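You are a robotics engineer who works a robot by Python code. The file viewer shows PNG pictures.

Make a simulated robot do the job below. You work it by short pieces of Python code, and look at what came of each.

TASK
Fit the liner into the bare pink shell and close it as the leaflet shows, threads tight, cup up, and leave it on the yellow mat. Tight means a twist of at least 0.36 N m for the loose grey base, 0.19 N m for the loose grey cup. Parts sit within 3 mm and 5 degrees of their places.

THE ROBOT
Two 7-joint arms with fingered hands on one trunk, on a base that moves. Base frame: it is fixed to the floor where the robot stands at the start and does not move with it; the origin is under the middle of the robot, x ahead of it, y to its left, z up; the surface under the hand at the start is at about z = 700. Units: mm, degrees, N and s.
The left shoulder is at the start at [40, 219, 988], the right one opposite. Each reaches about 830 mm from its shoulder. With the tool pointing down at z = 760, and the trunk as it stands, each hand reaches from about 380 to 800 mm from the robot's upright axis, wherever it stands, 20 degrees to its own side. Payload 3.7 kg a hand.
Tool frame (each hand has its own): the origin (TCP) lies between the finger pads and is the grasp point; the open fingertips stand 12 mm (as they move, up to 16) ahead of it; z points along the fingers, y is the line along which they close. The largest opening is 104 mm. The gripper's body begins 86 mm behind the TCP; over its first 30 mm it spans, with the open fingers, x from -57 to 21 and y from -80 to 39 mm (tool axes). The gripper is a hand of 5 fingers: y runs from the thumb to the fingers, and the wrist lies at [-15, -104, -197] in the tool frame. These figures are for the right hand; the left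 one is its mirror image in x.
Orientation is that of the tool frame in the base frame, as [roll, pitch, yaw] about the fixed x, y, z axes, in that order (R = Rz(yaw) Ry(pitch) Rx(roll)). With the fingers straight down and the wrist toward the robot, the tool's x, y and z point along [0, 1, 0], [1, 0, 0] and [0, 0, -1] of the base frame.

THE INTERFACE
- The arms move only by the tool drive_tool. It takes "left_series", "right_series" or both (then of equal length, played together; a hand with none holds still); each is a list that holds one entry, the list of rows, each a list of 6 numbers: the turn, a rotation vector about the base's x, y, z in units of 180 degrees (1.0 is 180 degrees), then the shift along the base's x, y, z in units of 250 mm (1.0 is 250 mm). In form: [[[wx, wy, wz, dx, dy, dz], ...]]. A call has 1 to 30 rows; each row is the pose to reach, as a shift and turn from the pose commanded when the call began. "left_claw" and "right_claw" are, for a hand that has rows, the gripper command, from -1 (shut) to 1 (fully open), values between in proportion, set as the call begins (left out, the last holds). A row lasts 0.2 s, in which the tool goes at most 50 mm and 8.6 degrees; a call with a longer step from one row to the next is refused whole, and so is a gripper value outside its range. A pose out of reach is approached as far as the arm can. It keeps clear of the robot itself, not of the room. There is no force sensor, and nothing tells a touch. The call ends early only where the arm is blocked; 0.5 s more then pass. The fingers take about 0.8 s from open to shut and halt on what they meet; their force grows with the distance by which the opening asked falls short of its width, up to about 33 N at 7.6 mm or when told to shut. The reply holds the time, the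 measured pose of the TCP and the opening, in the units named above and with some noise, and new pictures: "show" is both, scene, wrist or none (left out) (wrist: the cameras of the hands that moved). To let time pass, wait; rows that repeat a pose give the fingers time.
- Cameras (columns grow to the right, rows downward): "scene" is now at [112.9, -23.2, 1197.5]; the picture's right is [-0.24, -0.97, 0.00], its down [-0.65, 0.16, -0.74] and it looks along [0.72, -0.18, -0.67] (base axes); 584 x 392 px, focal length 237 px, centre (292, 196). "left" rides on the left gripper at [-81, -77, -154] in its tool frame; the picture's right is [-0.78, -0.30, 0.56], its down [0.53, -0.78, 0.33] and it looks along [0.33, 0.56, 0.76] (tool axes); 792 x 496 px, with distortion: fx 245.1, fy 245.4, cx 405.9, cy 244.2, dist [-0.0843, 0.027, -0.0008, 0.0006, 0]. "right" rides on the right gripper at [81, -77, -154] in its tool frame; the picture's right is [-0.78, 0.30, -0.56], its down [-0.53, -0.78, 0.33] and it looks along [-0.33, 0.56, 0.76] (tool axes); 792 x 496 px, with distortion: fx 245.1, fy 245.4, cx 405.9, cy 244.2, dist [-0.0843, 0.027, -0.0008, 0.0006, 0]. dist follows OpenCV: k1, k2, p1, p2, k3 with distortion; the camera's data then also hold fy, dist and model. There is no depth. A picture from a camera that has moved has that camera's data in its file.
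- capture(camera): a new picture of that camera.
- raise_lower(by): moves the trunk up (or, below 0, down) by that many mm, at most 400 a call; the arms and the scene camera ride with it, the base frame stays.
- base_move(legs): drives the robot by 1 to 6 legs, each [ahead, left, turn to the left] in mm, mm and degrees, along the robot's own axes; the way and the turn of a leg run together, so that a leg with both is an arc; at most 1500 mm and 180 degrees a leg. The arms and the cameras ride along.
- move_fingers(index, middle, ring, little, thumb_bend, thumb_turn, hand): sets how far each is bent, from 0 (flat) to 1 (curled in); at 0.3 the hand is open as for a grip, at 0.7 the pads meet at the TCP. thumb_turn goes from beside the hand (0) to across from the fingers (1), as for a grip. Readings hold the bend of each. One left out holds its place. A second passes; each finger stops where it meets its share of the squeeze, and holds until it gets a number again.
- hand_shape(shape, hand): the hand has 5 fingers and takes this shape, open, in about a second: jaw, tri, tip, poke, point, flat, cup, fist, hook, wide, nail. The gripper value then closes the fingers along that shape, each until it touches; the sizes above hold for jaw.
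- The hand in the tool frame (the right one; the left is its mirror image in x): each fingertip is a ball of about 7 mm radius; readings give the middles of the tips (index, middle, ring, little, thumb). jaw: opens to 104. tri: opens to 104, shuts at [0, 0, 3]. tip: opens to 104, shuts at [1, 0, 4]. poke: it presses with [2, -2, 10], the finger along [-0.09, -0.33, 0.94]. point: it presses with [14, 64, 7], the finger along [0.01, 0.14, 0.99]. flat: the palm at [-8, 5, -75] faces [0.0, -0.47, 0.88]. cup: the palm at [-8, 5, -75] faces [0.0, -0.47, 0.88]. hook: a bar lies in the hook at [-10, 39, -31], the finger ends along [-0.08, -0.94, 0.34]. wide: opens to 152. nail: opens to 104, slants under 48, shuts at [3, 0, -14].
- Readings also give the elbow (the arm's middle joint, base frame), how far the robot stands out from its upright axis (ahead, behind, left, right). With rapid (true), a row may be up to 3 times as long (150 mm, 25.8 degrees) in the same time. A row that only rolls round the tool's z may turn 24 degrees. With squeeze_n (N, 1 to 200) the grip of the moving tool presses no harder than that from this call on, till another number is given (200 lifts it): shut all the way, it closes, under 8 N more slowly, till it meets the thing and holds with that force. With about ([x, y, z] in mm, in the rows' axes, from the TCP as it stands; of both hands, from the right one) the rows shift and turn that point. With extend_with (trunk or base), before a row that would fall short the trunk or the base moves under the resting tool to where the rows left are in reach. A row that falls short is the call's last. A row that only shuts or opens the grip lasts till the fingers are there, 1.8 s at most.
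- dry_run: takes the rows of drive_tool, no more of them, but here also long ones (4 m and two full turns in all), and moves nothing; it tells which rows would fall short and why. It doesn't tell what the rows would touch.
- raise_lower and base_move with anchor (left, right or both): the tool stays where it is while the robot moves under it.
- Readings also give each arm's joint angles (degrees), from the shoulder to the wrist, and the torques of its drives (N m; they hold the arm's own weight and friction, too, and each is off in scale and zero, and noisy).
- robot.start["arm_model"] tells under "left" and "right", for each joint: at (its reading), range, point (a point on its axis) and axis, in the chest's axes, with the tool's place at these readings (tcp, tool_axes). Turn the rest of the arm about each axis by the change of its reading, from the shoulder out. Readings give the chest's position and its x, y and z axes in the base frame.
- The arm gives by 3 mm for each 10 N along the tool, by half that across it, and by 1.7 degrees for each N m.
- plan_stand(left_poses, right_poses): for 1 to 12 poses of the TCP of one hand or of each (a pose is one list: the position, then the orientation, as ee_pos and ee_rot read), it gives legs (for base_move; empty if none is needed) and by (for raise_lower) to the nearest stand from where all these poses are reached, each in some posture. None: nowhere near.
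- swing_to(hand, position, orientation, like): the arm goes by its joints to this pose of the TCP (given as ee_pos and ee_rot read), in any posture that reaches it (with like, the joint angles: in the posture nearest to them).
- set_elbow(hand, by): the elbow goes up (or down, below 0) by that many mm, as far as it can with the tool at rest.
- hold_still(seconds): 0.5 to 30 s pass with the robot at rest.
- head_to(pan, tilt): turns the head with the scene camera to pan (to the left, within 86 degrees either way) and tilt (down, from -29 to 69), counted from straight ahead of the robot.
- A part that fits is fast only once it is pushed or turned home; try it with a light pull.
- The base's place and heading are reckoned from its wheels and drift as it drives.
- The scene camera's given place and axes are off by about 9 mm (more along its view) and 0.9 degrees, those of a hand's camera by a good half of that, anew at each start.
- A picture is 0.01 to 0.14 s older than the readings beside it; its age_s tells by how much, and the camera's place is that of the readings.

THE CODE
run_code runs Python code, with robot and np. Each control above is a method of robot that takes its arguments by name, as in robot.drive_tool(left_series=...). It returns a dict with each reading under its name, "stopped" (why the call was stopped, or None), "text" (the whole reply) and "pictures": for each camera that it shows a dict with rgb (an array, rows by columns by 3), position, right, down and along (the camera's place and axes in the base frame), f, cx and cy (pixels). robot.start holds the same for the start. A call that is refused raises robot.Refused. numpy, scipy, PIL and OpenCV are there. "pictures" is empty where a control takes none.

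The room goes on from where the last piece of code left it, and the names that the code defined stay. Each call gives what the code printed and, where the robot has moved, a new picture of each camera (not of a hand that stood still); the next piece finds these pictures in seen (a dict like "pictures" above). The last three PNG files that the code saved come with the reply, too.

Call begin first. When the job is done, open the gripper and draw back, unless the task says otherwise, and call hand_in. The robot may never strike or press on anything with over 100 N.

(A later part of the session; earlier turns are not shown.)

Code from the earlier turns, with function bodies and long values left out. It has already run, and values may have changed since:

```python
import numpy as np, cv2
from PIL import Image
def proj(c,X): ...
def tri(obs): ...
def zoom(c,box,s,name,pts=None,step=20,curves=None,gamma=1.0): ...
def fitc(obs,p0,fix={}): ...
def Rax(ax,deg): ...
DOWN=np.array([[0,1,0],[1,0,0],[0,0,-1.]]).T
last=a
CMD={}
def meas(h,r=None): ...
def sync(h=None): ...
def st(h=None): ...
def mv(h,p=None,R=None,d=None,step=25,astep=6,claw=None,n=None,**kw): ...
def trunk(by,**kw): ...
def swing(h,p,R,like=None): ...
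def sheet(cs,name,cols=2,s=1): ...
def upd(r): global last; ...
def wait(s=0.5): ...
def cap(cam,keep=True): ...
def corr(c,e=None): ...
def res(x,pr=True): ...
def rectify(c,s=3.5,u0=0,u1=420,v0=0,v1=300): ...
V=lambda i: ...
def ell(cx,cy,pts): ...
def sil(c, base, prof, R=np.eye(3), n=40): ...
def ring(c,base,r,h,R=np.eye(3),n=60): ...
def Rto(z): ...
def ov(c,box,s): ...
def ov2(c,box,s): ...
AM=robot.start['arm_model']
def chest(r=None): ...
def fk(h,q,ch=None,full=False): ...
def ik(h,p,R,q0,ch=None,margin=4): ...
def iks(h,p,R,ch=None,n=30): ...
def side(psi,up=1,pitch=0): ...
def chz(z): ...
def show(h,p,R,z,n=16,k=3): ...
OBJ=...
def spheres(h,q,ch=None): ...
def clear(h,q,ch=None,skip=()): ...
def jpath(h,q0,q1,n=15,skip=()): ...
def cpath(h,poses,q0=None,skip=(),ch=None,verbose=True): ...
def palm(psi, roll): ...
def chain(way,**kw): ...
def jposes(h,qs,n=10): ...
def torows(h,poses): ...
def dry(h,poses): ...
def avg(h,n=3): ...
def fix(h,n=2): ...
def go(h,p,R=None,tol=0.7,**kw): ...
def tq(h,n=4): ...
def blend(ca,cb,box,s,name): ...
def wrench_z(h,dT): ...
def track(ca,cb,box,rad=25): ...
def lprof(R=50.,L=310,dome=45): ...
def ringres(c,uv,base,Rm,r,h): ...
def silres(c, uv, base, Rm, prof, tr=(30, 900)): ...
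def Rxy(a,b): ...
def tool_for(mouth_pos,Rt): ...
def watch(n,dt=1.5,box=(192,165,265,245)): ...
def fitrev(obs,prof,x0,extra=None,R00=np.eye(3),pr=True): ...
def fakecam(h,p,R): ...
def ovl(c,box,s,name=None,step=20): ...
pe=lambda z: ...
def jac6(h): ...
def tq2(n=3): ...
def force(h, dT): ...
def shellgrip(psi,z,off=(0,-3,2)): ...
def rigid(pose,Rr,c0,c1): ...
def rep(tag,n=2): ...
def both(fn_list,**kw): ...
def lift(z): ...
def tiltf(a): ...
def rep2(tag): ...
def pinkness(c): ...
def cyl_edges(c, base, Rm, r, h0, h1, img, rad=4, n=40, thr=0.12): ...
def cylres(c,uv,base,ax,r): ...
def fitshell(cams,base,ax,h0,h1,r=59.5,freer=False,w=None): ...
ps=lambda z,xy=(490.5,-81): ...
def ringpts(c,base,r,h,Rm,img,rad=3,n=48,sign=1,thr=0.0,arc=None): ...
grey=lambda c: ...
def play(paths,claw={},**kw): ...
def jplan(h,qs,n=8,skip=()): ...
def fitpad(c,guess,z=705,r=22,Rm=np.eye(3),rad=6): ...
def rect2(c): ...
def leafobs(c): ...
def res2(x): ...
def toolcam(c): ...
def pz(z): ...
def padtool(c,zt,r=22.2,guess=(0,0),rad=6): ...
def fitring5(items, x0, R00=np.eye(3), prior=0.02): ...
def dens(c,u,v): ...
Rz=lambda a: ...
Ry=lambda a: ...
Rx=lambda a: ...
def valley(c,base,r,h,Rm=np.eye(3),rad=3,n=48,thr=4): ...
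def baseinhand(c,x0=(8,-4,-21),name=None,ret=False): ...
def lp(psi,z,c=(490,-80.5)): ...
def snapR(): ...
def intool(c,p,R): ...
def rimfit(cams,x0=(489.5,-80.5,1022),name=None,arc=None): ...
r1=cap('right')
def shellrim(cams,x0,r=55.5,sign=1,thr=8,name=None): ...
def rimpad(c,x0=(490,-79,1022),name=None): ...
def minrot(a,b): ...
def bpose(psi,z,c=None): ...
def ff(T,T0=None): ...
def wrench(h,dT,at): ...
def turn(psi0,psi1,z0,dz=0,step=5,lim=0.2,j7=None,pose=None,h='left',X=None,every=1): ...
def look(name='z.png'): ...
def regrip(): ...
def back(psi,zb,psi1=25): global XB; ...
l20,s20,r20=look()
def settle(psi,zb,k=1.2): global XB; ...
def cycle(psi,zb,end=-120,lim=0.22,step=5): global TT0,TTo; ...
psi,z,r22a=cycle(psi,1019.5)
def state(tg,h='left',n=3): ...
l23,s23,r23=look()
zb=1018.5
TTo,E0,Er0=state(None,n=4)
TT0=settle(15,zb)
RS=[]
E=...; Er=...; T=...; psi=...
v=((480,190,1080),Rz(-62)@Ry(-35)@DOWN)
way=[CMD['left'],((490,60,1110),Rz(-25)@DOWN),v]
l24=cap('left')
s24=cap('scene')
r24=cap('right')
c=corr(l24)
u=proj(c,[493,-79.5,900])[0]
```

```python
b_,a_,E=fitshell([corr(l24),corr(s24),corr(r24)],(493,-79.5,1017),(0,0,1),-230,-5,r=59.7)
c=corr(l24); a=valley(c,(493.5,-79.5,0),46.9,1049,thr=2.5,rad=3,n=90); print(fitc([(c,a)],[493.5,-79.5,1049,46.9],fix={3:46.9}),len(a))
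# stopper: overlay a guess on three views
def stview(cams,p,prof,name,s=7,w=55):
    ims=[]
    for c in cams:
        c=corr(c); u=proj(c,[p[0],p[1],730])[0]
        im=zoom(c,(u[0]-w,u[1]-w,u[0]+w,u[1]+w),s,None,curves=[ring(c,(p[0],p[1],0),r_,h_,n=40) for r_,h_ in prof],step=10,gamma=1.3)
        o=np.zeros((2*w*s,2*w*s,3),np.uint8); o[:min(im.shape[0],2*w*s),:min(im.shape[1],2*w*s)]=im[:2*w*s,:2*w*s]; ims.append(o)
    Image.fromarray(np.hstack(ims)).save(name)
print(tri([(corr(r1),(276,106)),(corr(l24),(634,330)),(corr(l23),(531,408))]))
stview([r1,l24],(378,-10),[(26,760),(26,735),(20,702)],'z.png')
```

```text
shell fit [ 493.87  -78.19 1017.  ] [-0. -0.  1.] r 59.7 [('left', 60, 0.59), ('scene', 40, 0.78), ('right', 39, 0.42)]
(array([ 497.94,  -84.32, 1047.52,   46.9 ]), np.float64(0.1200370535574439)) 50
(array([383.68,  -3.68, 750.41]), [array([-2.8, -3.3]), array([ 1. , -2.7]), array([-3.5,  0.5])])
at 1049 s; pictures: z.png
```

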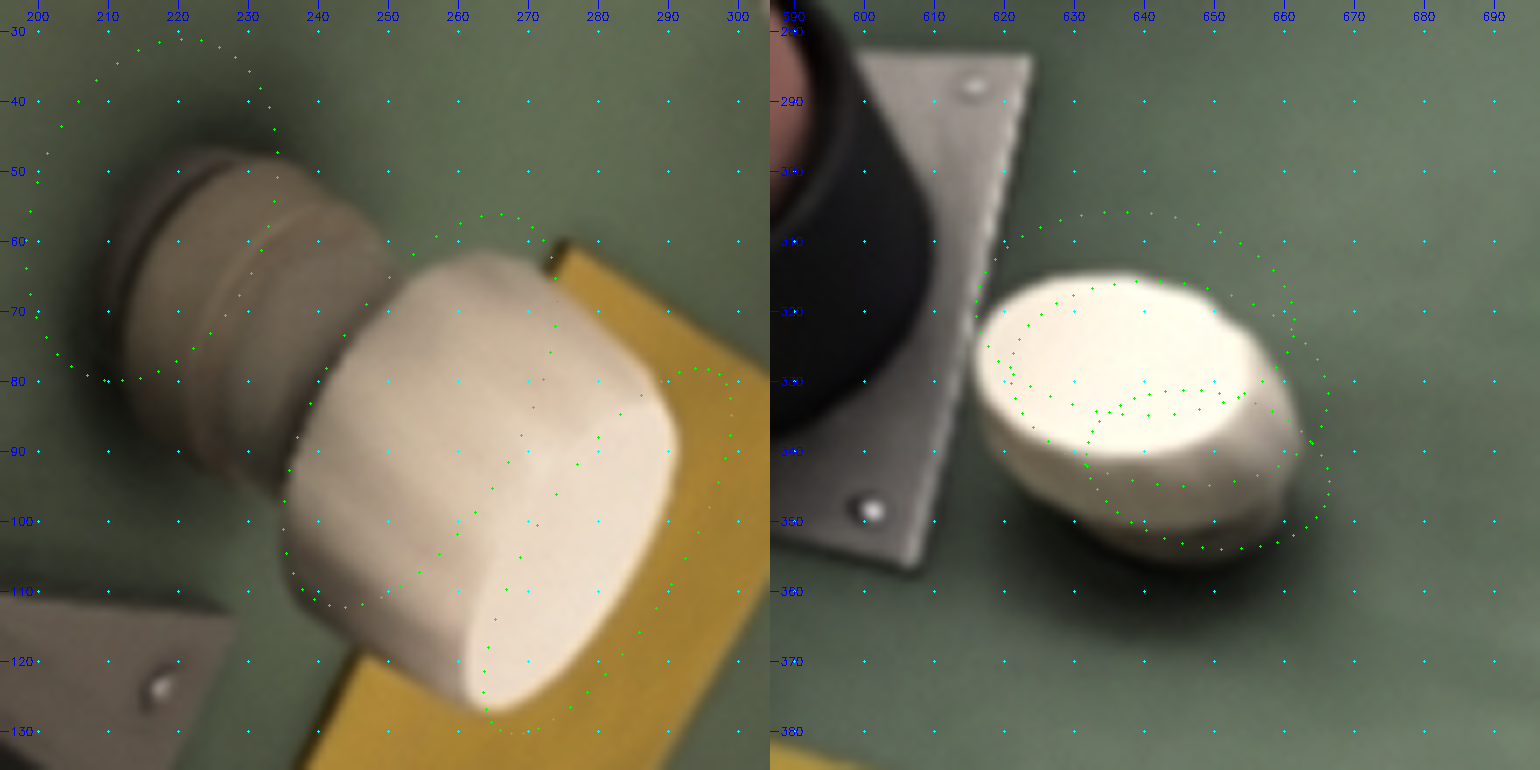

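```python
cA,cB=corr(r1),corr(l24)
top=[(cA,[(291,90),(287,103),(280,114),(271,124),(265,127),(261,120),(263,109),(268,98),(276,88),(285,82.5)]),(cB,[(616,327),(621,318),(632,314.7),(644,316),(651,321),(655,328),(650,336),(638,340.5),(625,338),(618,333)])]
pt,rms=fitc(top,[383,-4,752,22]); print('top',pt,rms)
low=[(cA,[(235,103),(236,90),(240,80),(247,70),(255,63)]),(cB,[(626,347),(635,350.5),(646,351),(657,347),(662,340)])]
pl_,rms=fitc(low,[pt[0],pt[1],730,24],fix={0:pt[0],1:pt[1]}); print('cap low',pl_,rms)
pb,rms=fitc([(cA,[(209,72),(211,60),(216,51),(224,46.5)])],[pt[0],pt[1],702,17],fix={0:pt[0],1:pt[1],2:701.7}); print('bottom',pb,rms)
stview([r1,l24],pt[:2],[(pt[3],pt[2]),(pl_[3],pl_[2]),(pb[3],701.7),(19,709),(19,717)],'z.png')
OBJ['stopper']=(pt[0],pt[1],25,700,pt[2])
```

```text
top [384.26  -2.59 753.06  22.8 ] 0.32418695107932954
cap low [384.26  -2.59 730.92  25.91] 0.42887193632561654
bottom [384.26  -2.59 701.7   14.55] 0.45384670512853725
at 1049 s; pictures: z.png
```

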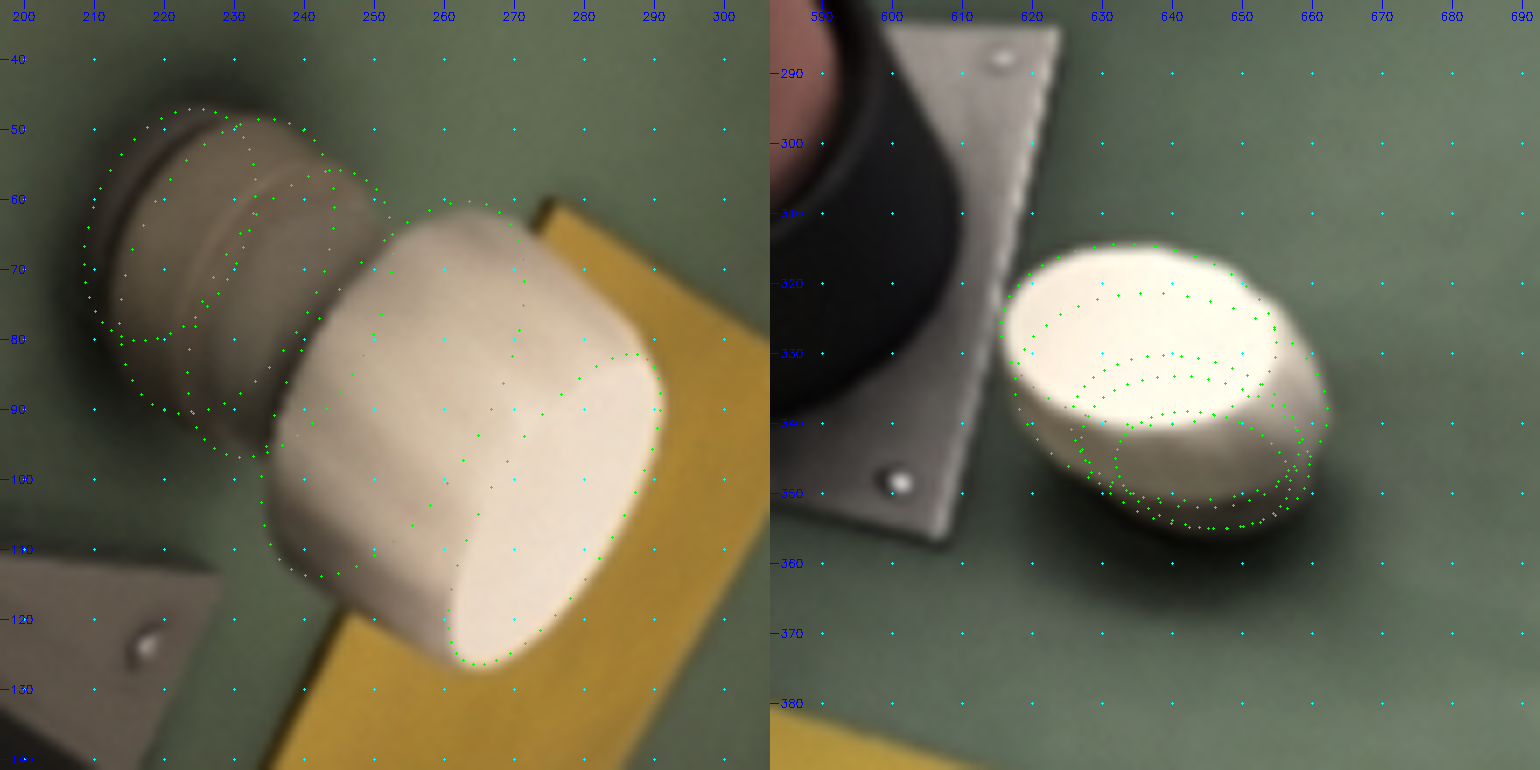

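```python
RC=np.array([493.5,-79.3]); zb=1018.5; XB=np.array([9.0,-1.0,9.0])
way=[CMD['left'],((490,60,1110),Rz(-25)@DOWN),bpose(10,zb+60),bpose(25,zb+25)]
cpath('left',chain(way),skip=('shell',)); play({'left':chain(way,step=20)}); go('left',*bpose(25,zb+25)); st('left')
l=cap('left'); c=corr(l); a=valley(c,(*RC,0),46.9,1049,thr=2.5,rad=4,n=90); a=a[(a[:,0]>375)&(a[:,1]<350)]; print(fitc([(c,a)],[*RC,1049,46.9],fix={3:46.9,2:1049}),len(a))
```

```text
left end q [110.  -6. -94.  76.  75. -99. 103.] margin (16, 6) ikerr 0.0 {}
left pos [ 496.9  -86.  1051.6] rpy [179.9  -0.4 115.1] w 151.9 err [-1.31  1.03 -0.9 ] [0.4  0.08 0.1 ] 
   q [109.5, -5.4, -92.4, 77.3, 73.9, -100.7, 103.5] tq [14.01, 2.84, 5.44, -0.42, -0.63, 0.08, -0.01] bend [0.14, 0.16, 0.12, 0.0, 0.0, 1.0] elbow [333.1, 169.2, 1241.4]
(array([ 496.04,  -78.96, 1049.  ,   46.9 ]), np.float64(1.054514616262593)) 39
at 1058 s; pictures: scene, left
```

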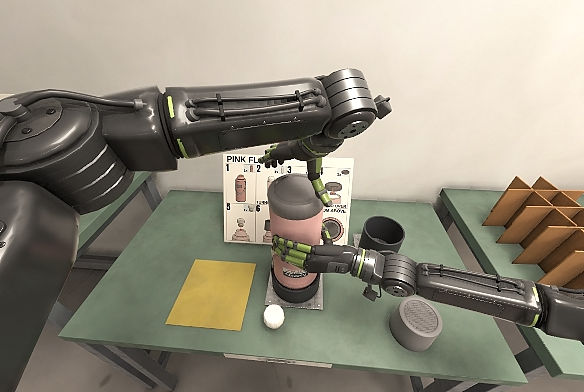

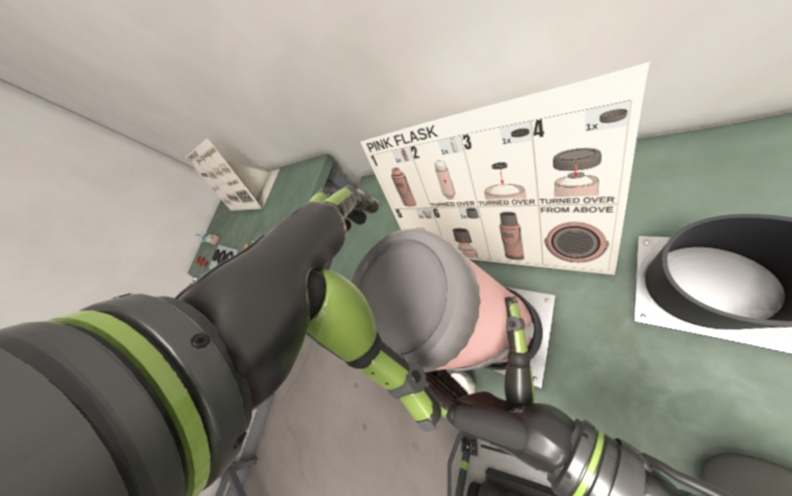

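```python
mv('right',n=1,claw=1.0); wait(0.5); fix('right',1)
Rr=side(22,-1); mv('right',CMD['right'][0]-Rr[:,2]*55,Rr,step=12); wait(0.5)
def basec(z=1049):
    out=[]
    for i in range(2):
        l=cap('left'); c=corr(l); p=np.r_[RC,z,46.9]
        for it in range(2):
            a=valley(c,(p[0],p[1],0),46.9,z,thr=2.5,rad=(5,2.5)[it],n=90); a=a[(a[:,0]>375)&(a[:,1]<350)]; p,rms=fitc([(c,a)],p,fix={3:46.9,2:z})
        out.append(p[:2]); wait(0.5)
    print(out,rms,len(a)); return np.mean(out,0)
cc_=basec(); r25=cap('right'); s25=cap('scene'); l25=cap('left')
b_,a_,E=fitshell([corr(r25),corr(s25),corr(l25)],(491,-79.5,1017),(0,0,1),-230,-5,r=59.7)
```

```text
[array([494.49, -79.02]), array([494.55, -79.02])] 0.41837183337546724 41
shell fit [ 494.13  -79.04 1017.  ] [ 0. -0.  1.] r 59.7 [('right', 47, 0.65), ('scene', 62, 1.54), ('left', 49, 1.13)]
at 1063 s; pictures: scene, right
```

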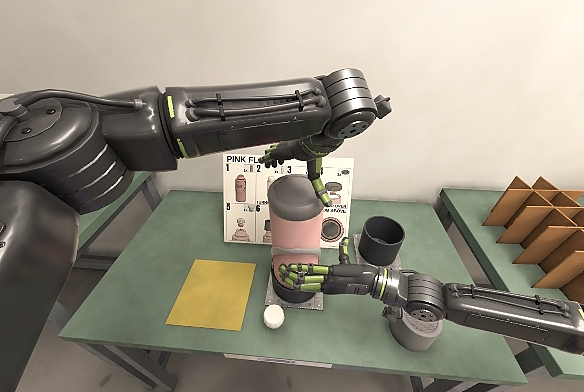

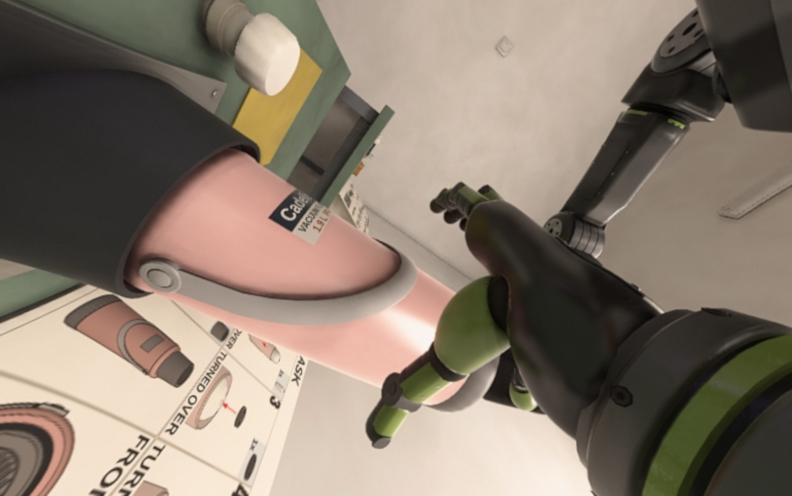

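```python
RC=np.array([494.2,-79.1])
mv('left',*bpose(25,zb),step=8); wait(0.5); TTo=tq2(3)
mv('left',n=1,claw=0.76)
upd(robot.move_fingers(hand='left',index=0.6,middle=0.6,ring=0.6,thumb_bend=0.6)); wait(0.5)
print(last['left_width'],last['left_fingertips'])
TT0=settle(25,zb)
mv('left',*bpose(25,zb+3.5),n=2); T=tq2(2); print(ff(T,TTo),meas('left')[0]-CMD['left'][0])
psi,z=turn(25,-120,zb+3.5,step=5,lim=0.4,every=4)
mv('left',*bpose(psi,zb),n=2); wait(0.5); print(last['left_fingertips'])
r26=cap('right'); s26=cap('scene'); l26=cap('left')
b_,a_,E=fitshell([corr(r26),corr(s26),corr(l26)],(493,-79.5,1017),(0,0,1),-230,-5,r=59.7)
```

```text
116.8 [[-12.6, 52.9, 1.0], [14.4, 58.5, 0.8], [34.0, 53.6, -1.6], [45.0, 68.6, -27.3], [15.8, -75.7, -9.1]]
XB [ 9.2  -1.82 14.4 ] e [0.69 0.13 4.5 ] (array([-1. , -0.7,  2.3]), array([-1.2, -1.3,  0.2])) [[ 0.    0.09  0.07]
 [-0.01  0.03 -0.03]]
(array([0.5, 0.2, 4.7]), array([0.5, 0.9, 0.1])) [ 0.56 -0.33 -1.3 ]
5.0 1022.0 [ 494.5  -77.  1022.2] [-0.1  0.5  0.1] J7 -0.15 other [0.35 0.03 0.09 0.02]
-15.0 1022.0 [ 493.5  -78.1 1021.1] [0.  0.5 0.6] J7 -0.18 other [-0.   -0.07  0.04 -0.  ]
-35.0 1022.0 [ 494.1  -77.6 1020.8] [0.4 0.4 0.6] J7 -0.19 other [ 0.25 -0.02  0.08 -0.02]
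-55.0 1022.0 [ 494.4  -77.4 1022. ] [0.2 0.3 0.2] J7 -0.13 other [0.36 0.03 0.01 0.01]
-75.0 1022.0 [ 493.5  -77.5 1022. ] [0.8 0.  0.6] J7 -0.24 other [ 0.24  0.03 -0.07 -0.02]
-95.0 1022.0 [ 494.   -78.6 1022.7] [ 0.6 -0.   0.6] J7 -0.26 other [ 0.21  0.03 -0.06  0.02]
-100.0 1022.0 [ 492.9  -77.5 1022.6] [0.5 0.1 1. ] J7 -0.48 other [-0.21 -0.01  0.    0.01]
stop None
[[-11.4, 49.5, 1.9], [15.2, 52.6, 1.0], [34.3, 46.7, 0.2], [45.0, 68.6, -27.3], [12.2, -76.9, -8.8]]
shell fit [ 497.52  -68.46 1017.  ] [0.05 0.03 1.  ] r 59.7 [('right', 53, 0.69), ('scene', 58, 1.11), ('left', 58, 0.76)]
at 1094 s; pictures: scene, left
```

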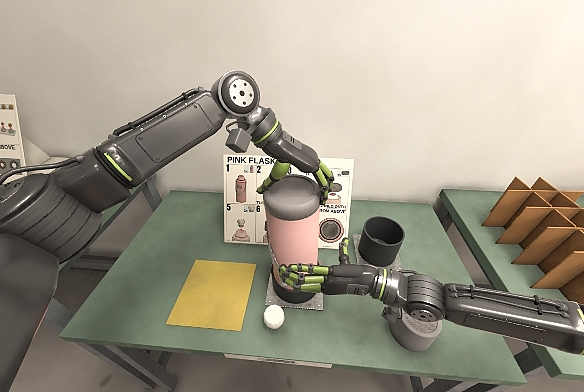

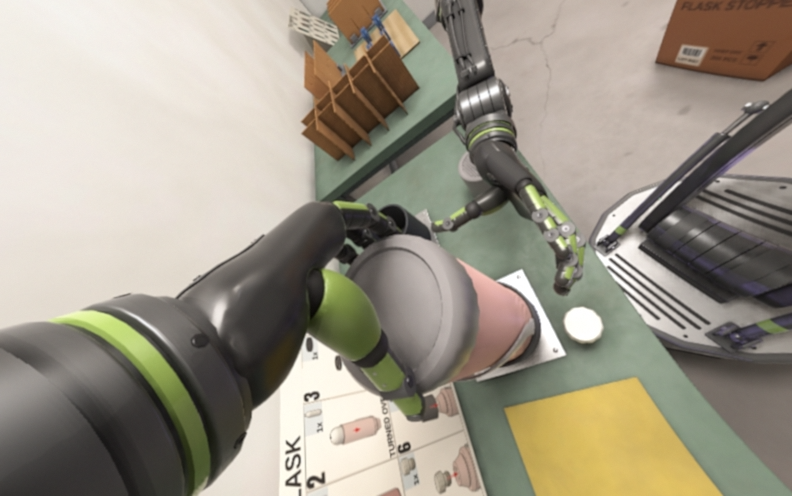

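```python
mv('left',d=[-4,-10,-1],n=4); wait(0.5)
r26=cap('right'); s26=cap('scene'); l26=cap('left')
b_,a_,E=fitshell([corr(r26),corr(s26),corr(l26)],(493,-79.5,1017),(0,0,1),-230,-5,r=59.7)
mv('left',n=1,claw=1.0); wait(0.5); fix('left',1); mv('left',d=[0,0,30],step=8); wait(0.5)
r27=cap('right'); s27=cap('scene'); l27=cap('left')
b_,a_,E=fitshell([corr(r27),corr(s27),corr(l27)],(493,-79.5,1017),(0,0,1),-230,-5,r=59.7)
c=corr(r27); zoom(c,(100,100,560,450),2.5,'z.png',curves=[sil(c,b_,[(59.7,-250),(59.7,0)],Rto(a_))])
```

```text
shell fit [ 493.16  -74.65 1016.99] [0.03 0.01 1.  ] r 59.7 [('right', 56, 0.78), ('scene', 60, 1.35), ('left', 60, 0.56)]
shell fit [ 490.22  -75.53 1017.  ] [0.02 0.02 1.  ] r 59.7 [('right', 57, 0.59), ('scene', 54, 1.67), ('left', 58, 0.45)]
at 1100 s; pictures: scene, left, z.png
```

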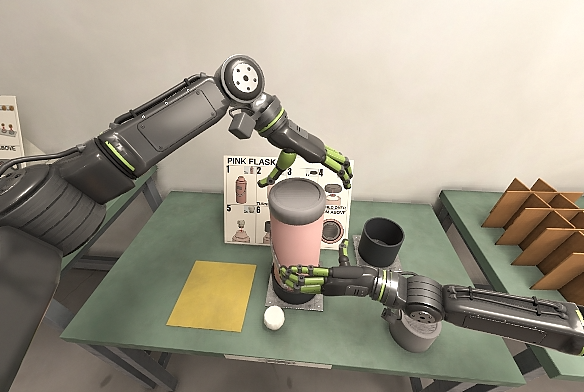

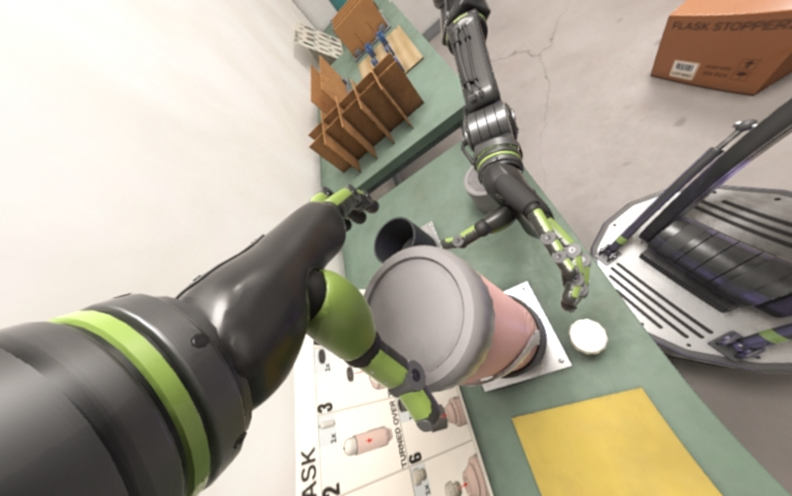

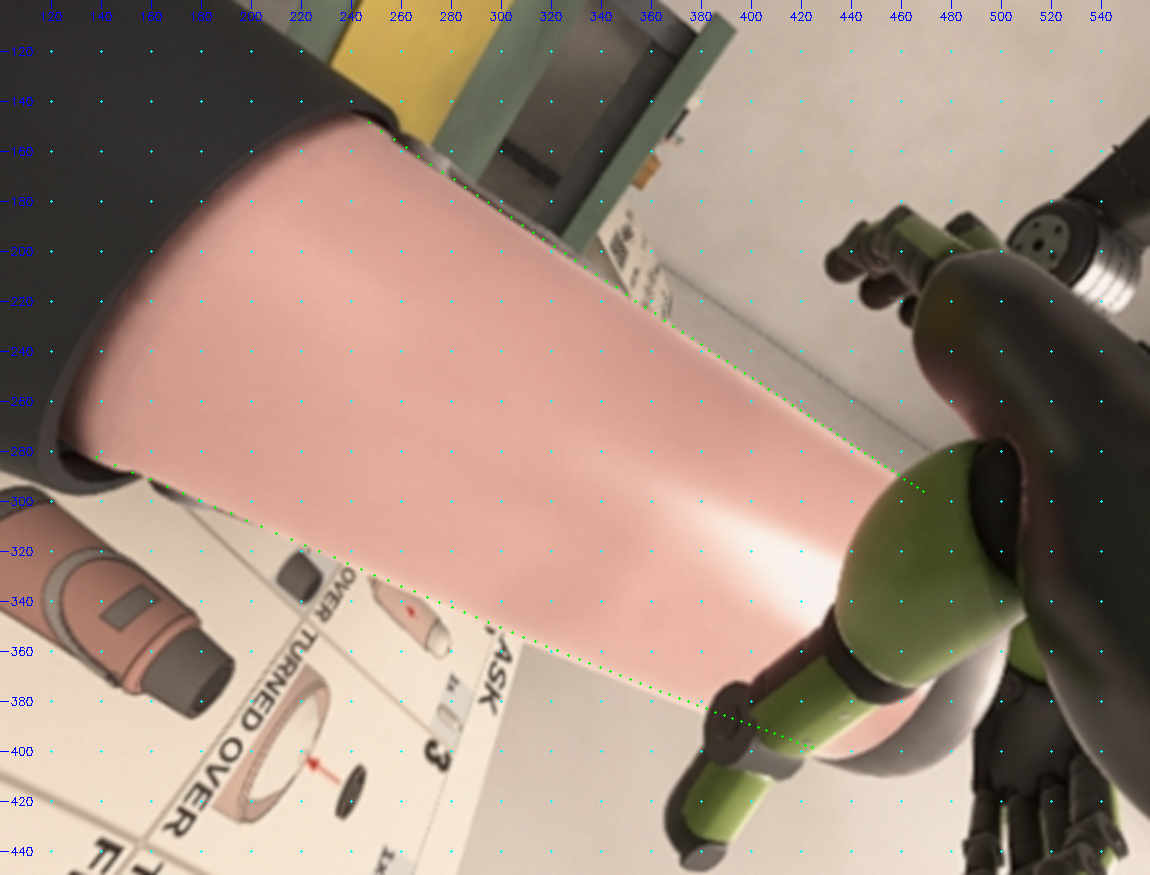

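```python
v=((500,190,1060),Rz(-70)@Ry(-35)@DOWN)
way=[CMD['left'],(CMD['left'][0]+[0,0,45],CMD['left'][1]),((490,70,1110),Rz(-70)@DOWN),v]
cpath('left',chain(way)); play({'left':chain(way,step=20)}); wait(0.5); st('left')
l28=cap('left'); r28=cap('right'); s28=cap('scene')
b_,a_,E=fitshell([corr(r28),corr(s28),corr(l28)],b_,a_,-230,-5,r=59.7); print(a_)
c=corr(l28); u=proj(c,[490,-78,880])[0]
Rm=Rto(a_); 
def onfl(hd,z,r=60): return b_+Rm@np.array([r*np.cos(np.radians(hd)),r*np.sin(np.radians(hd)),z-1017])
zoom(c,(u[0]-110,u[1]-130,u[0]+110,u[1]+110),4,'z.png',pts=proj(c,[onfl(112,z_) for z_ in (860,880,900,920)]),curves=[proj(c,[onfl(hd,z_) for hd in range(40,180,5)]) for z_ in (860,880,900)])
```

```text
left end q [ 65.  63. -53.  96. 134. -53. -55.] margin (29, 2) ikerr 0.0 {'shell': (31, 'thumb')}
left pos [ 499.4  191.1 1060.6] rpy [145.3  -0.2  20.5] w 151.7 err [-0.6  1.1  0.6] [ 0.35 -0.08  0.5 ] 
   q [64.8, 63.6, -52.7, 97.1, 132.4, -52.8, -53.1] tq [10.1, 4.77, 7.02, 2.61, 0.73, 0.96, -0.04] bend [0.14, 0.16, 0.13, 0.0, 0.0, 1.0] elbow [184.0, 495.9, 1088.1]
shell fit [ 487.05  -79.07 1017.13] [-0. -0.  1.] r 59.7 [('right', 54, 0.81), ('scene', 66, 2.02), ('left', 67, 0.42)]
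[-0. -0.  1.]
at 1106 s; pictures: scene, left, z.png
```

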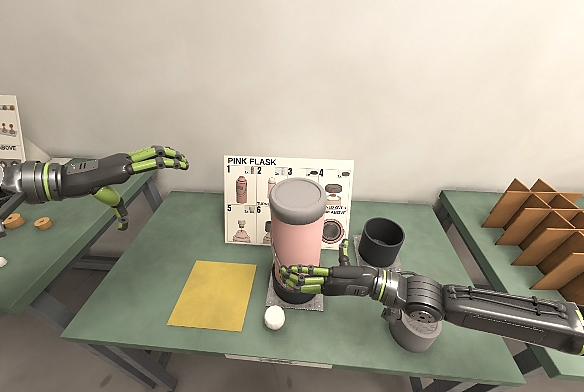

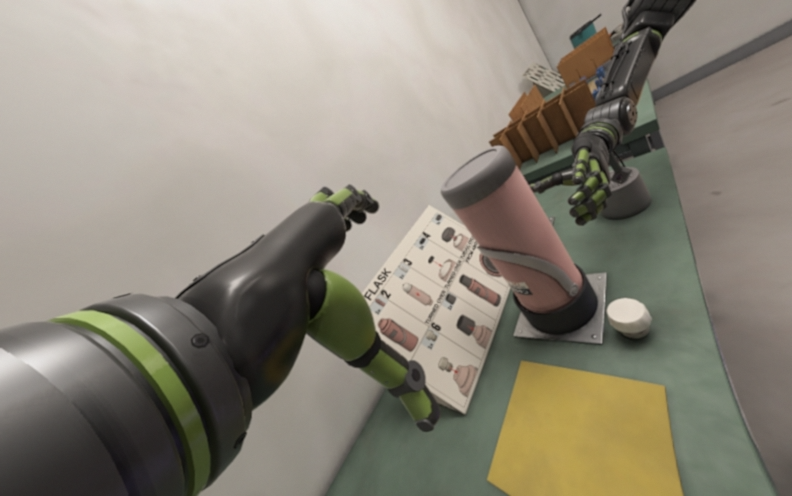

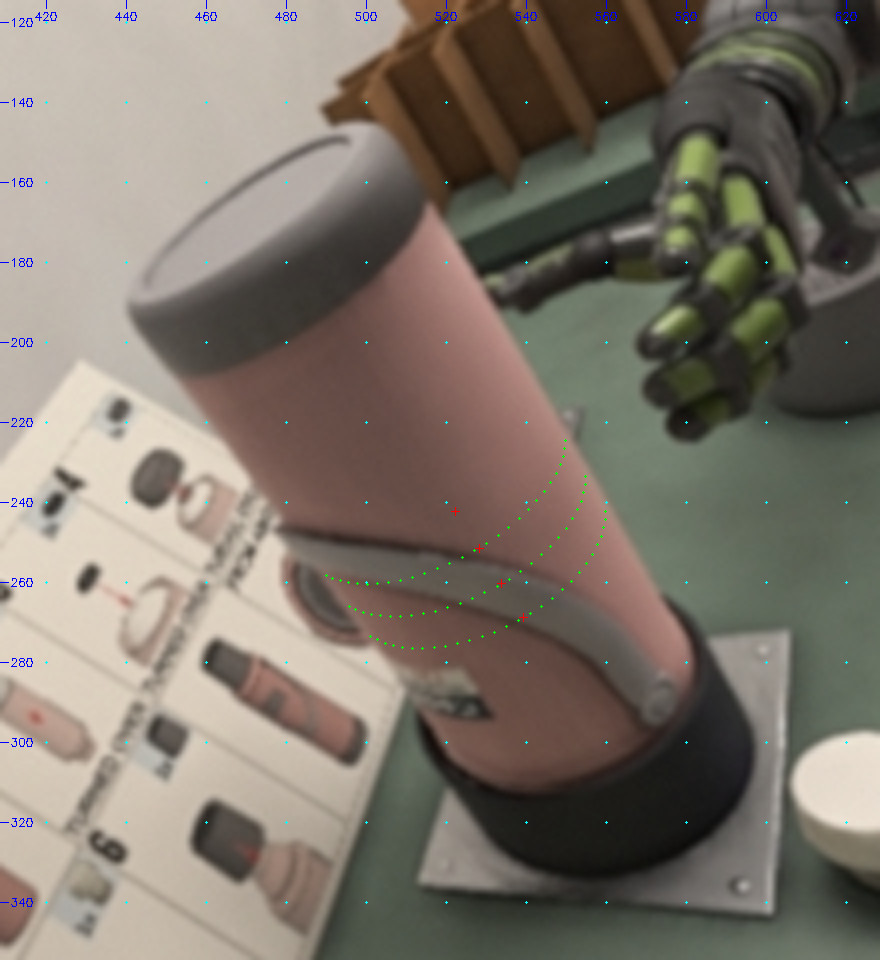

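```python
SC=np.array([487.3,-79.0,0]); OBJ['shell']=(487.3,-79,62,700,1052)
def fpose(c,psi,roll,off=(0,-2,6)):
    R=palm(psi,roll); return np.array(c,float)-R@np.array(off,float),R
def seg(keys,ds=20,da=6):
    out=[]
    for a,b in zip(keys[:-1],keys[1:]):
        a=np.array(a,float);b=np.array(b,float); n=int(np.ceil(max(np.linalg.norm(b[:3]-a[:3])/ds,np.hypot(b[3]-a[3],b[4]-a[4])/da,1)))
        out+=[a+(b-a)*t for t in np.linspace(0,1,n+1)[1:]]
    return out
rg=np.array(AM['right']['range'])
def evalp(keys,q0,cz,verbose=False):
    ch=(np.array([1.5,0,cz]),np.eye(3)); q=np.array(q0,float); mm=999; em=0; j6=999; Q=[]
    for k in seg(keys,40,12):
        q,e=ik('right',*fpose(k[:3],k[3],k[4]),q,ch); m=np.minimum(q-rg[:,0],rg[:,1]-q); mm=min(mm,m.min()); em=max(em,e); j6=min(j6,q[5]); Q.append(q)
        if verbose: print(np.round(k),np.round(q),round(e,3),{a:b for a,b in clear('right',q,ch).items() if b[0]<60 and a!='shell'})
    return round(mm),round(em,3),round(j6),np.round(q)
qn=last['right_joint angles']; print(qn)
res=[]
for cz in (1100,1140,1190):
  for psf in (35,55):
    for (xf,yf) in ((470,-40),(480,60)):
      for pse in (45,65):
        keys=[(435,-100,922,22,180),(487,-79,890,45,180),(487,-79,980,45,180),(xf,yf,980,psf,120),(xf,yf,950,psf,40),((xf+495)/2,(yf+150)/2,920,(psf+pse)/2,0),(495,150,900,pse,0),(495,150,863,pse,0)]
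        r=evalp(keys,qn,cz); print(cz,psf,xf,yf,pse,r)
```

```text
[31.3, 66.3, -68.7, 123.6, 49.9, 15.2, -87.4]
1100 35 470 -40 45 (23, np.float64(0.0), 26, array([ 28.,   0., -73.,  91., 121.,  67.,  -9.]))
1100 35 470 -40 65 (24, np.float64(0.0), 26, array([ 33.,  12., -72.,  96., 130.,  44.,  -7.]))
1100 35 480 60 45 (17, np.float64(0.0), 26, array([ 15.,  -5., -59.,  91., 111.,  54., -16.]))
1100 35 480 60 65 (26, np.float64(0.0), 26, array([ 19.,   6., -56.,  96., 130.,  32., -23.]))
1100 55 470 -40 45 (25, np.float64(0.0), 26, array([ 39.,   2., -85.,  91., 129.,  77.,  -2.]))
1100 55 470 -40 65 (23, np.float64(0.0), 26, array([ 45.,  14., -87.,  96., 133.,  54.,   5.]))
1100 55 480 60 45 (23, np.float64(0.0), 26, array([ 27.,   0., -72.,  91., 120.,  67.,  -9.]))
1100 55 480 60 65 (25, np.float64(0.0), 26, array([ 33.,  12., -72.,  96., 130.,  44.,  -7.]))
1140 35 470 -40 45 (23, np.float64(0.001), 30, array([ 27.,   0., -75.,  84., 117.,  66.,  -1.]))
1140 35 470 -40 65 (31, np.float64(0.001), 30, array([ 32.,  12., -76.,  89., 121.,  44.,   4.]))
1140 35 480 60 45 (19, np.float64(0.001), 30, array([ 18.,  -3., -64.,  84., 108.,  56.,  -6.]))
1140 35 480 60 65 (30, np.float64(0.001), 30, array([ 21.,   7., -61.,  89., 118.,  33.,  -6.]))
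1140 55 470 -40 45 (25, np.float64(0.001), 30, array([ 36.,   2., -86.,  84., 125.,  74.,   4.]))
1140 55 470 -40 65 (30, np.float64(0.001), 30, array([ 42.,  13., -88.,  89., 126.,  52.,  12.]))
1140 55 480 60 45 (23, np.float64(0.001), 30, array([ 26.,  -0., -74.,  84., 116.,  65.,  -1.]))
1140 55 480 60 65 (32, np.float64(0.001), 30, array([ 32.,  12., -75.,  89., 121.,  43.,   3.]))
1190 35 470 -40 45 (22, np.float64(0.0), 34, array([ 26.,  -1., -78.,  73., 112.,  65.,   9.]))
1190 35 470 -40 65 (33, np.float64(0.0), 34, array([ 32.,  10., -80.,  79., 111.,  44.,  18.]))
1190 35 480 60 45 (20, np.float64(0.0), 34, array([ 20.,  -3., -69.,  73., 104.,  58.,   7.]))
1190 35 480 60 65 (31, np.float64(0.0), 34, array([ 25.,   8., -69.,  79., 105.,  36.,  14.]))
1190 55 470 -40 45 (23, np.float64(0.0), 34, array([ 32.,  -0., -86.,  73., 119.,  71.,  12.]))
1190 55 470 -40 65 (33, np.float64(0.0), 34, array([ 39.,  10., -90.,  79., 117.,  50.,  22.]))
1190 55 480 60 45 (22, np.float64(0.0), 34, array([ 26.,  -1., -77.,  73., 111.,  64.,   9.]))
1190 55 480 60 65 (33, np.float64(0.0), 34, array([ 32.,  10., -80.,  79., 111.,  43.,  17.]))
at 1106 s; pictures: none, as the robot has not moved
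```

```python
g=shellgrip(45,890,(0,-1,1)); pre=(g[0]-g[1][:,2]*55,g[1])
way=[CMD['right'],(np.array(CMD['right'][0])+[-5,-12,0],CMD['right'][1]),pre]
cpath('right',chain(way+[g]),skip=()); cpath('right',chain(way))
play({'right':chain(way,step=10,astep=4)}); go('right',*pre); r29=cap('right'); l29=cap('left')
b_,a_,E=fitshell([corr(r29),corr(l29)],b_,a_,-230,-5,r=59.7); print(b_+a_*(890-1017)); st('right')
```

```text
right end q [ 63.  53. -98.  91.  13.  46. -42.] margin (21, 4) ikerr 0.001 {'table': (77, 'cam'), 'shell': (-26, 'palm'), 'cup': (27, 'cam'), 'lholder': (76, 'cam')}
right end q [ 61.  61. -99.  98.  12.  48. -44.] margin (21, 4) ikerr 0.001 {'table': (77, 'cam'), 'shell': (25, 'thumb'), 'cup': (27, 'cam'), 'lholder': (89, 'cam')}
shell fit [ 486.72  -78.68 1017.19] [-0.01  0.02  1.  ] r 59.7 [('right', 49, 0.68), ('left', 63, 0.31)]
[487.4  -80.91 890.21]
right pos [ 446.  -117.6  890.1] rpy [ 141.2   89.9 -173.6] w 152.0 err [-0.99  0.29  0.1 ] [-0.01  0.1   0.2 ] 
   q [59.7, 62.1, -96.6, 98.5, 10.7, 47.7, -42.8] tq [10.48, 4.34, 4.32, 1.88, 0.6, 0.86, 0.02] bend [0.14, 0.16, 0.13, 0.01, 0.0, 1.0] elbow [187.4, -487.4, 1060.6]
at 1112 s; pictures: scene, right
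```

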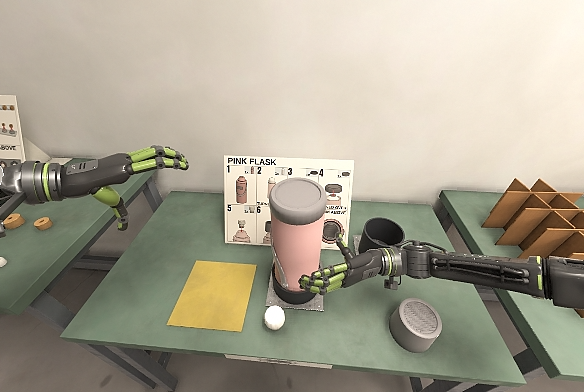

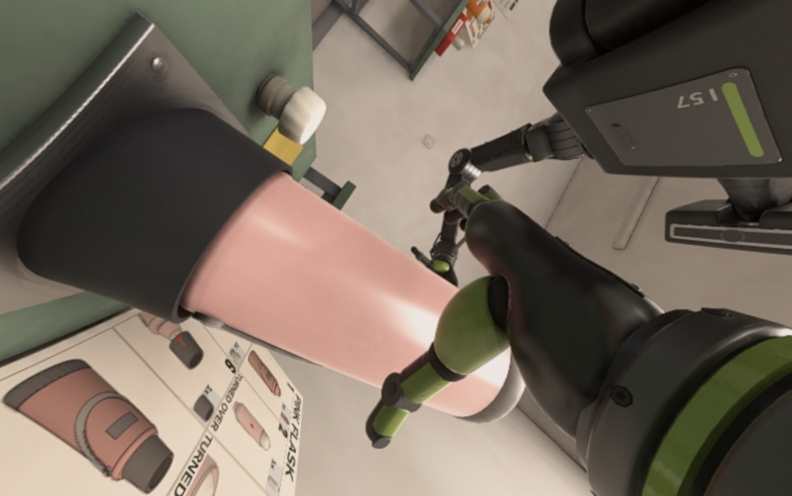

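```python
SC=np.array([487.4,-80.0,0]); g=shellgrip(45,890,(0,-1,0)); box=(440,140,520,212)
mv('right',g[0]-g[1][:,2]*10,g[1],step=10); go('right',g[0]-g[1][:,2]*6,g[1]); l=cap('left'); print(track(l29,l,box,8))
mv('right',*g,n=2); wait(0.5); l=cap('left'); print(track(l29,l,box,8)); Tr1=tq('right',2)
mv('right',n=1,claw=0.8); l=cap('left'); print(track(l29,l,box,8),last['right_width'])
mv('right',n=1,claw=-1,squeeze_n=7); wait(1); print(last['right_width'],last['right_fingertips'],last['right_bend']); l=cap('left'); print(track(l29,l,box,8), force('right',tq('right',2)-Tr1))
mv('right',n=1,claw=-1,squeeze_n=200); wait(1); print(last['right_width'],last['right_fingertips'],last['right_bend'])
upd(robot.move_fingers(hand='right',little=last['right_bend'][3]-0.02)); print(last['right_width'],last['right_fingertips'],last['right_bend'])
l30=cap('left'); r30=cap('right'); s30=cap('scene'); print(track(l29,l30,box,8), force('right',tq('right',2)-Tr1))
b_,a_,E=fitshell([corr(r30),corr(l30)],b_,a_,-230,-5,r=59.7); p,R=meas('right'); print(R.T@(b_+a_*(890-1017)-p),R.T@a_)
zoom(l30,(430,130,660,350),4,'z.png',step=0)
```

```text
[-0.03 -0.05  1.  ]
[-0.03 -0.07  1.  ]
[0.25 0.11 1.  ] 134.9
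117.3 [[6.2, 62.0, 0.1], [-10.6, 63.4, 1.9], [-27.0, 61.6, -1.2], [-43.4, 58.6, -20.8], [0.1, -65.2, -2.8]] [0.29, 0.28, 0.29, 0.29, 0.04, 0.97]
[-1.89  1.23  0.99] [ 2.04  0.11 -1.12]
109.7 [[5.5, 62.4, 1.2], [-12.5, 62.9, 1.9], [-27.7, 60.6, -0.5], [-42.8, 57.1, -18.7], [1.2, -63.9, 0.1]] [0.29, 0.28, 0.29, 0.3, 0.37, 0.97]
111.3 [[6.9, 62.0, 0.7], [-10.8, 62.7, 2.4], [-27.5, 61.4, -1.2], [-45.1, 61.5, -22.0], [0.5, -63.7, 0.3]] [0.29, 0.28, 0.29, 0.24, 0.37, 0.97]
[-3.01  2.35  0.99] [ 2.78  3.67 -2.96]
shell fit [ 491.86  -75.6  1017.16] [-0.01  0.02  1.  ] r 59.7 [('right', 30, 0.38), ('left', 57, 0.56)]
[ 0.46 -1.56  5.78] [-1.    0.01  0.02]
at 1128 s; pictures: scene, right, z.png
```

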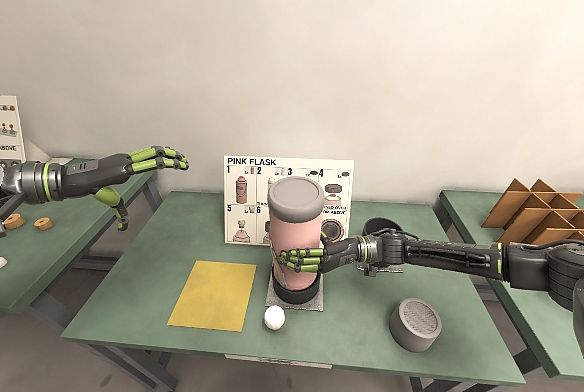

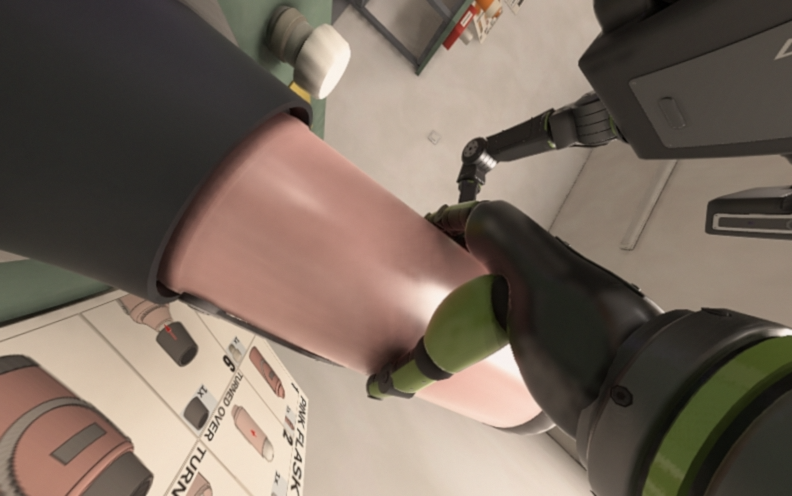

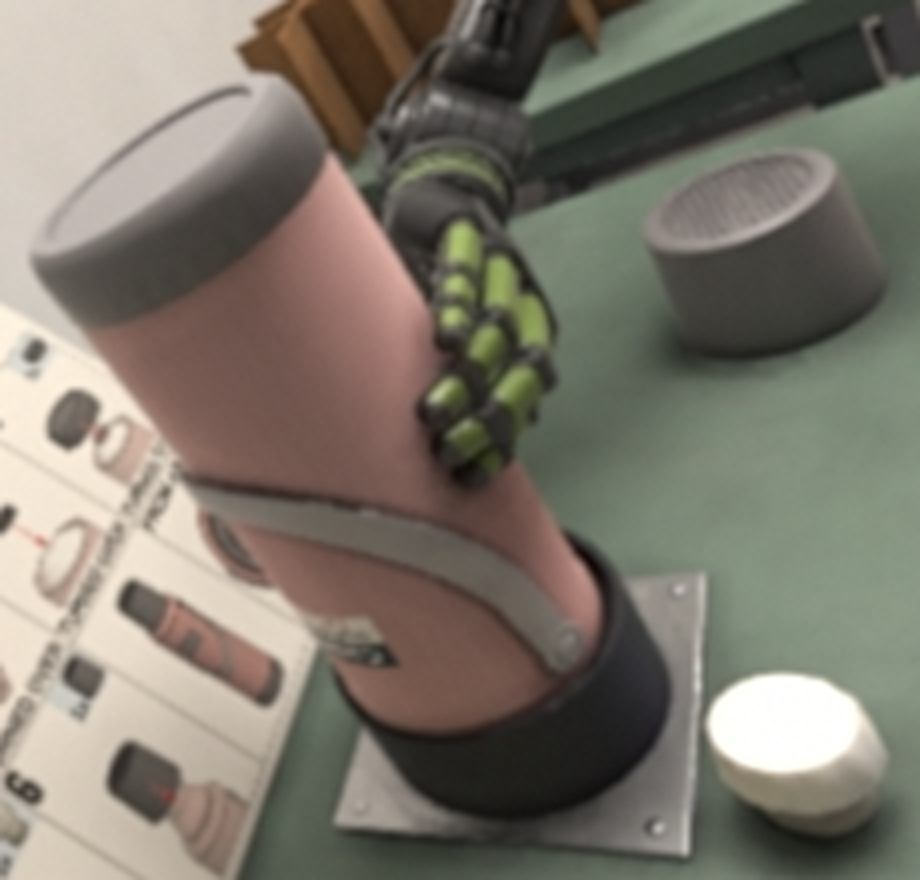

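```python
mv('right',d=[-1.5,-1.5,6],n=3); wait(0.5); T=tq('right',2); print(force('right',T-Tr1),last['right_fingertips'])
mv('right',d=[0,0,14],step=4); wait(0.5); r31=cap('right'); print(track(r30,r31,(440,385,560,445),10),last['right_fingertips'])
mv('right',d=[0,0,70],step=8); wait(1); r32=cap('right'); l32=cap('left'); s32=cap('scene'); print(track(r30,r32,(440,385,560,445),10),last['right_fingertips']); st('right')
p,R=meas('right'); b2,a2,E=fitshell([corr(r32),corr(l32)],p+R@np.array([-127,-1,7]),-R[:,0],-230,-5,r=59.7); print(R.T@(b2-a2*127-p),R.T@a2)
zoom(l32,(400,80,660,350),3.5,'z.png',step=0)
```

```text
[-2.51  0.71  5.77] [[6.9, 62.9, 1.7], [-11.3, 63.0, 3.2], [-26.9, 60.8, -0.1], [-45.1, 61.5, -22.0], [3.4, -63.4, 0.0]]
[-1.27 -0.88  0.94] [[6.7, 61.8, 1.3], [-10.7, 62.3, 3.2], [-27.3, 59.8, -0.8], [-45.1, 61.5, -22.0], [5.5, -63.9, 0.2]]
[-2.78 -3.38  0.91] [[6.4, 63.3, 1.3], [-10.7, 62.3, 3.2], [-27.9, 59.9, 0.7], [-45.1, 61.5, -22.0], [7.3, -62.6, -1.0]]
right pos [487.9 -79.  979.9] rpy [-28.1  89.9  17.1] w 111.2 err [ 2.71  1.79 -0.1 ] [ 0.03 -0.1   0.2 ] 
   q [74.1, 59.1, -97.6, 102.4, 10.9, 39.9, -30.4] tq [15.0, 2.1, 7.5, 2.47, 1.1, 1.6, -0.08] bend [0.29, 0.28, 0.3, 0.25, 0.36, 0.94] elbow [217.1, -478.5, 1094.2]
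shell fit [ 507.49  -76.57 1106.93] [0.1  0.02 0.99] r 59.7 [('right', 33, 0.27), ('left', 53, 0.18)]
[-0.7  -4.49  4.88] [-0.99 -0.06  0.09]
at 1136 s; pictures: scene, right, z.png
```

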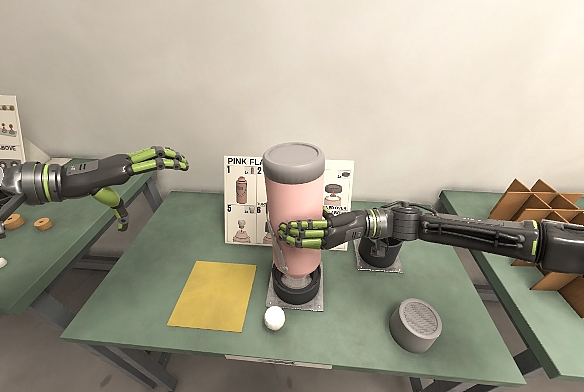

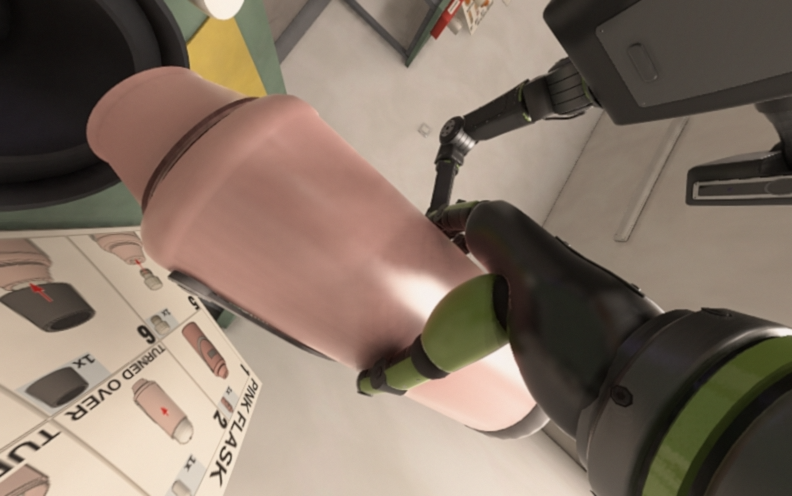

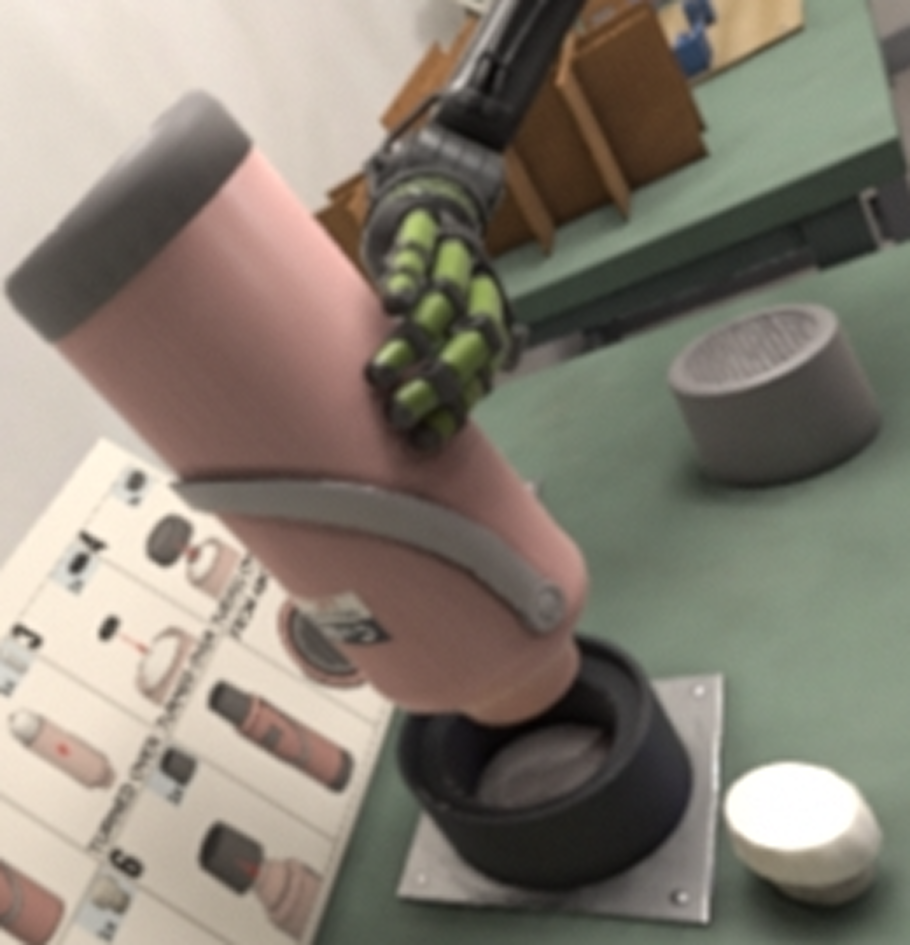

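```python
for i in range(6):
    wait(0.5); r_=cap('right',keep=False); print(last['time'],last['right_fingertips'],last['right_bend'],np.round(track(r32,r_,(80,60,260,220),15),2))
    if last['right_fingertips'][4][0]>11: break
```

```text
1136.1 [[6.4, 63.3, 1.3], [-10.7, 62.3, 3.2], [-27.9, 59.9, 0.7], [-45.1, 61.5, -22.0], [7.3, -62.6, -1.0]] [0.29, 0.28, 0.3, 0.25, 0.36, 0.94] [-0.   -0.01  1.  ]
1136.6 [[6.4, 63.3, 1.3], [-10.7, 62.3, 3.2], [-27.9, 59.9, 0.7], [-45.1, 61.5, -22.0], [7.3, -62.6, -1.0]] [0.29, 0.28, 0.3, 0.25, 0.36, 0.94] [-0.   -0.01  1.  ]
1137.1 [[6.4, 63.3, 1.3], [-10.7, 62.3, 3.2], [-27.9, 59.9, 0.7], [-45.1, 61.5, -22.0], [7.3, -62.6, -1.0]] [0.29, 0.28, 0.3, 0.25, 0.36, 0.94] [-0.   -0.01  1.  ]
1137.7 [[6.4, 63.3, 1.3], [-10.7, 62.3, 3.2], [-27.9, 59.9, 0.7], [-45.1, 61.5, -22.0], [7.3, -62.6, -1.0]] [0.29, 0.28, 0.3, 0.25, 0.36, 0.94] [-0.   -0.01  1.  ]
1138.2 [[6.4, 63.3, 1.3], [-10.7, 62.3, 3.2], [-27.9, 59.9, 0.7], [-45.1, 61.5, -22.0], [7.3, -62.6, -1.0]] [0.29, 0.28, 0.3, 0.25, 0.36, 0.94] [-0.   -0.01  1.  ]
1138.7 [[6.4, 63.3, 1.3], [-10.7, 62.3, 3.2], [-27.9, 59.9, 0.7], [-45.1, 61.5, -22.0], [7.3, -62.6, -1.0]] [0.29, 0.28, 0.3, 0.25, 0.36, 0.94] [-0.01 -0.02  1.  ]
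at 1139 s; pictures: scene
```

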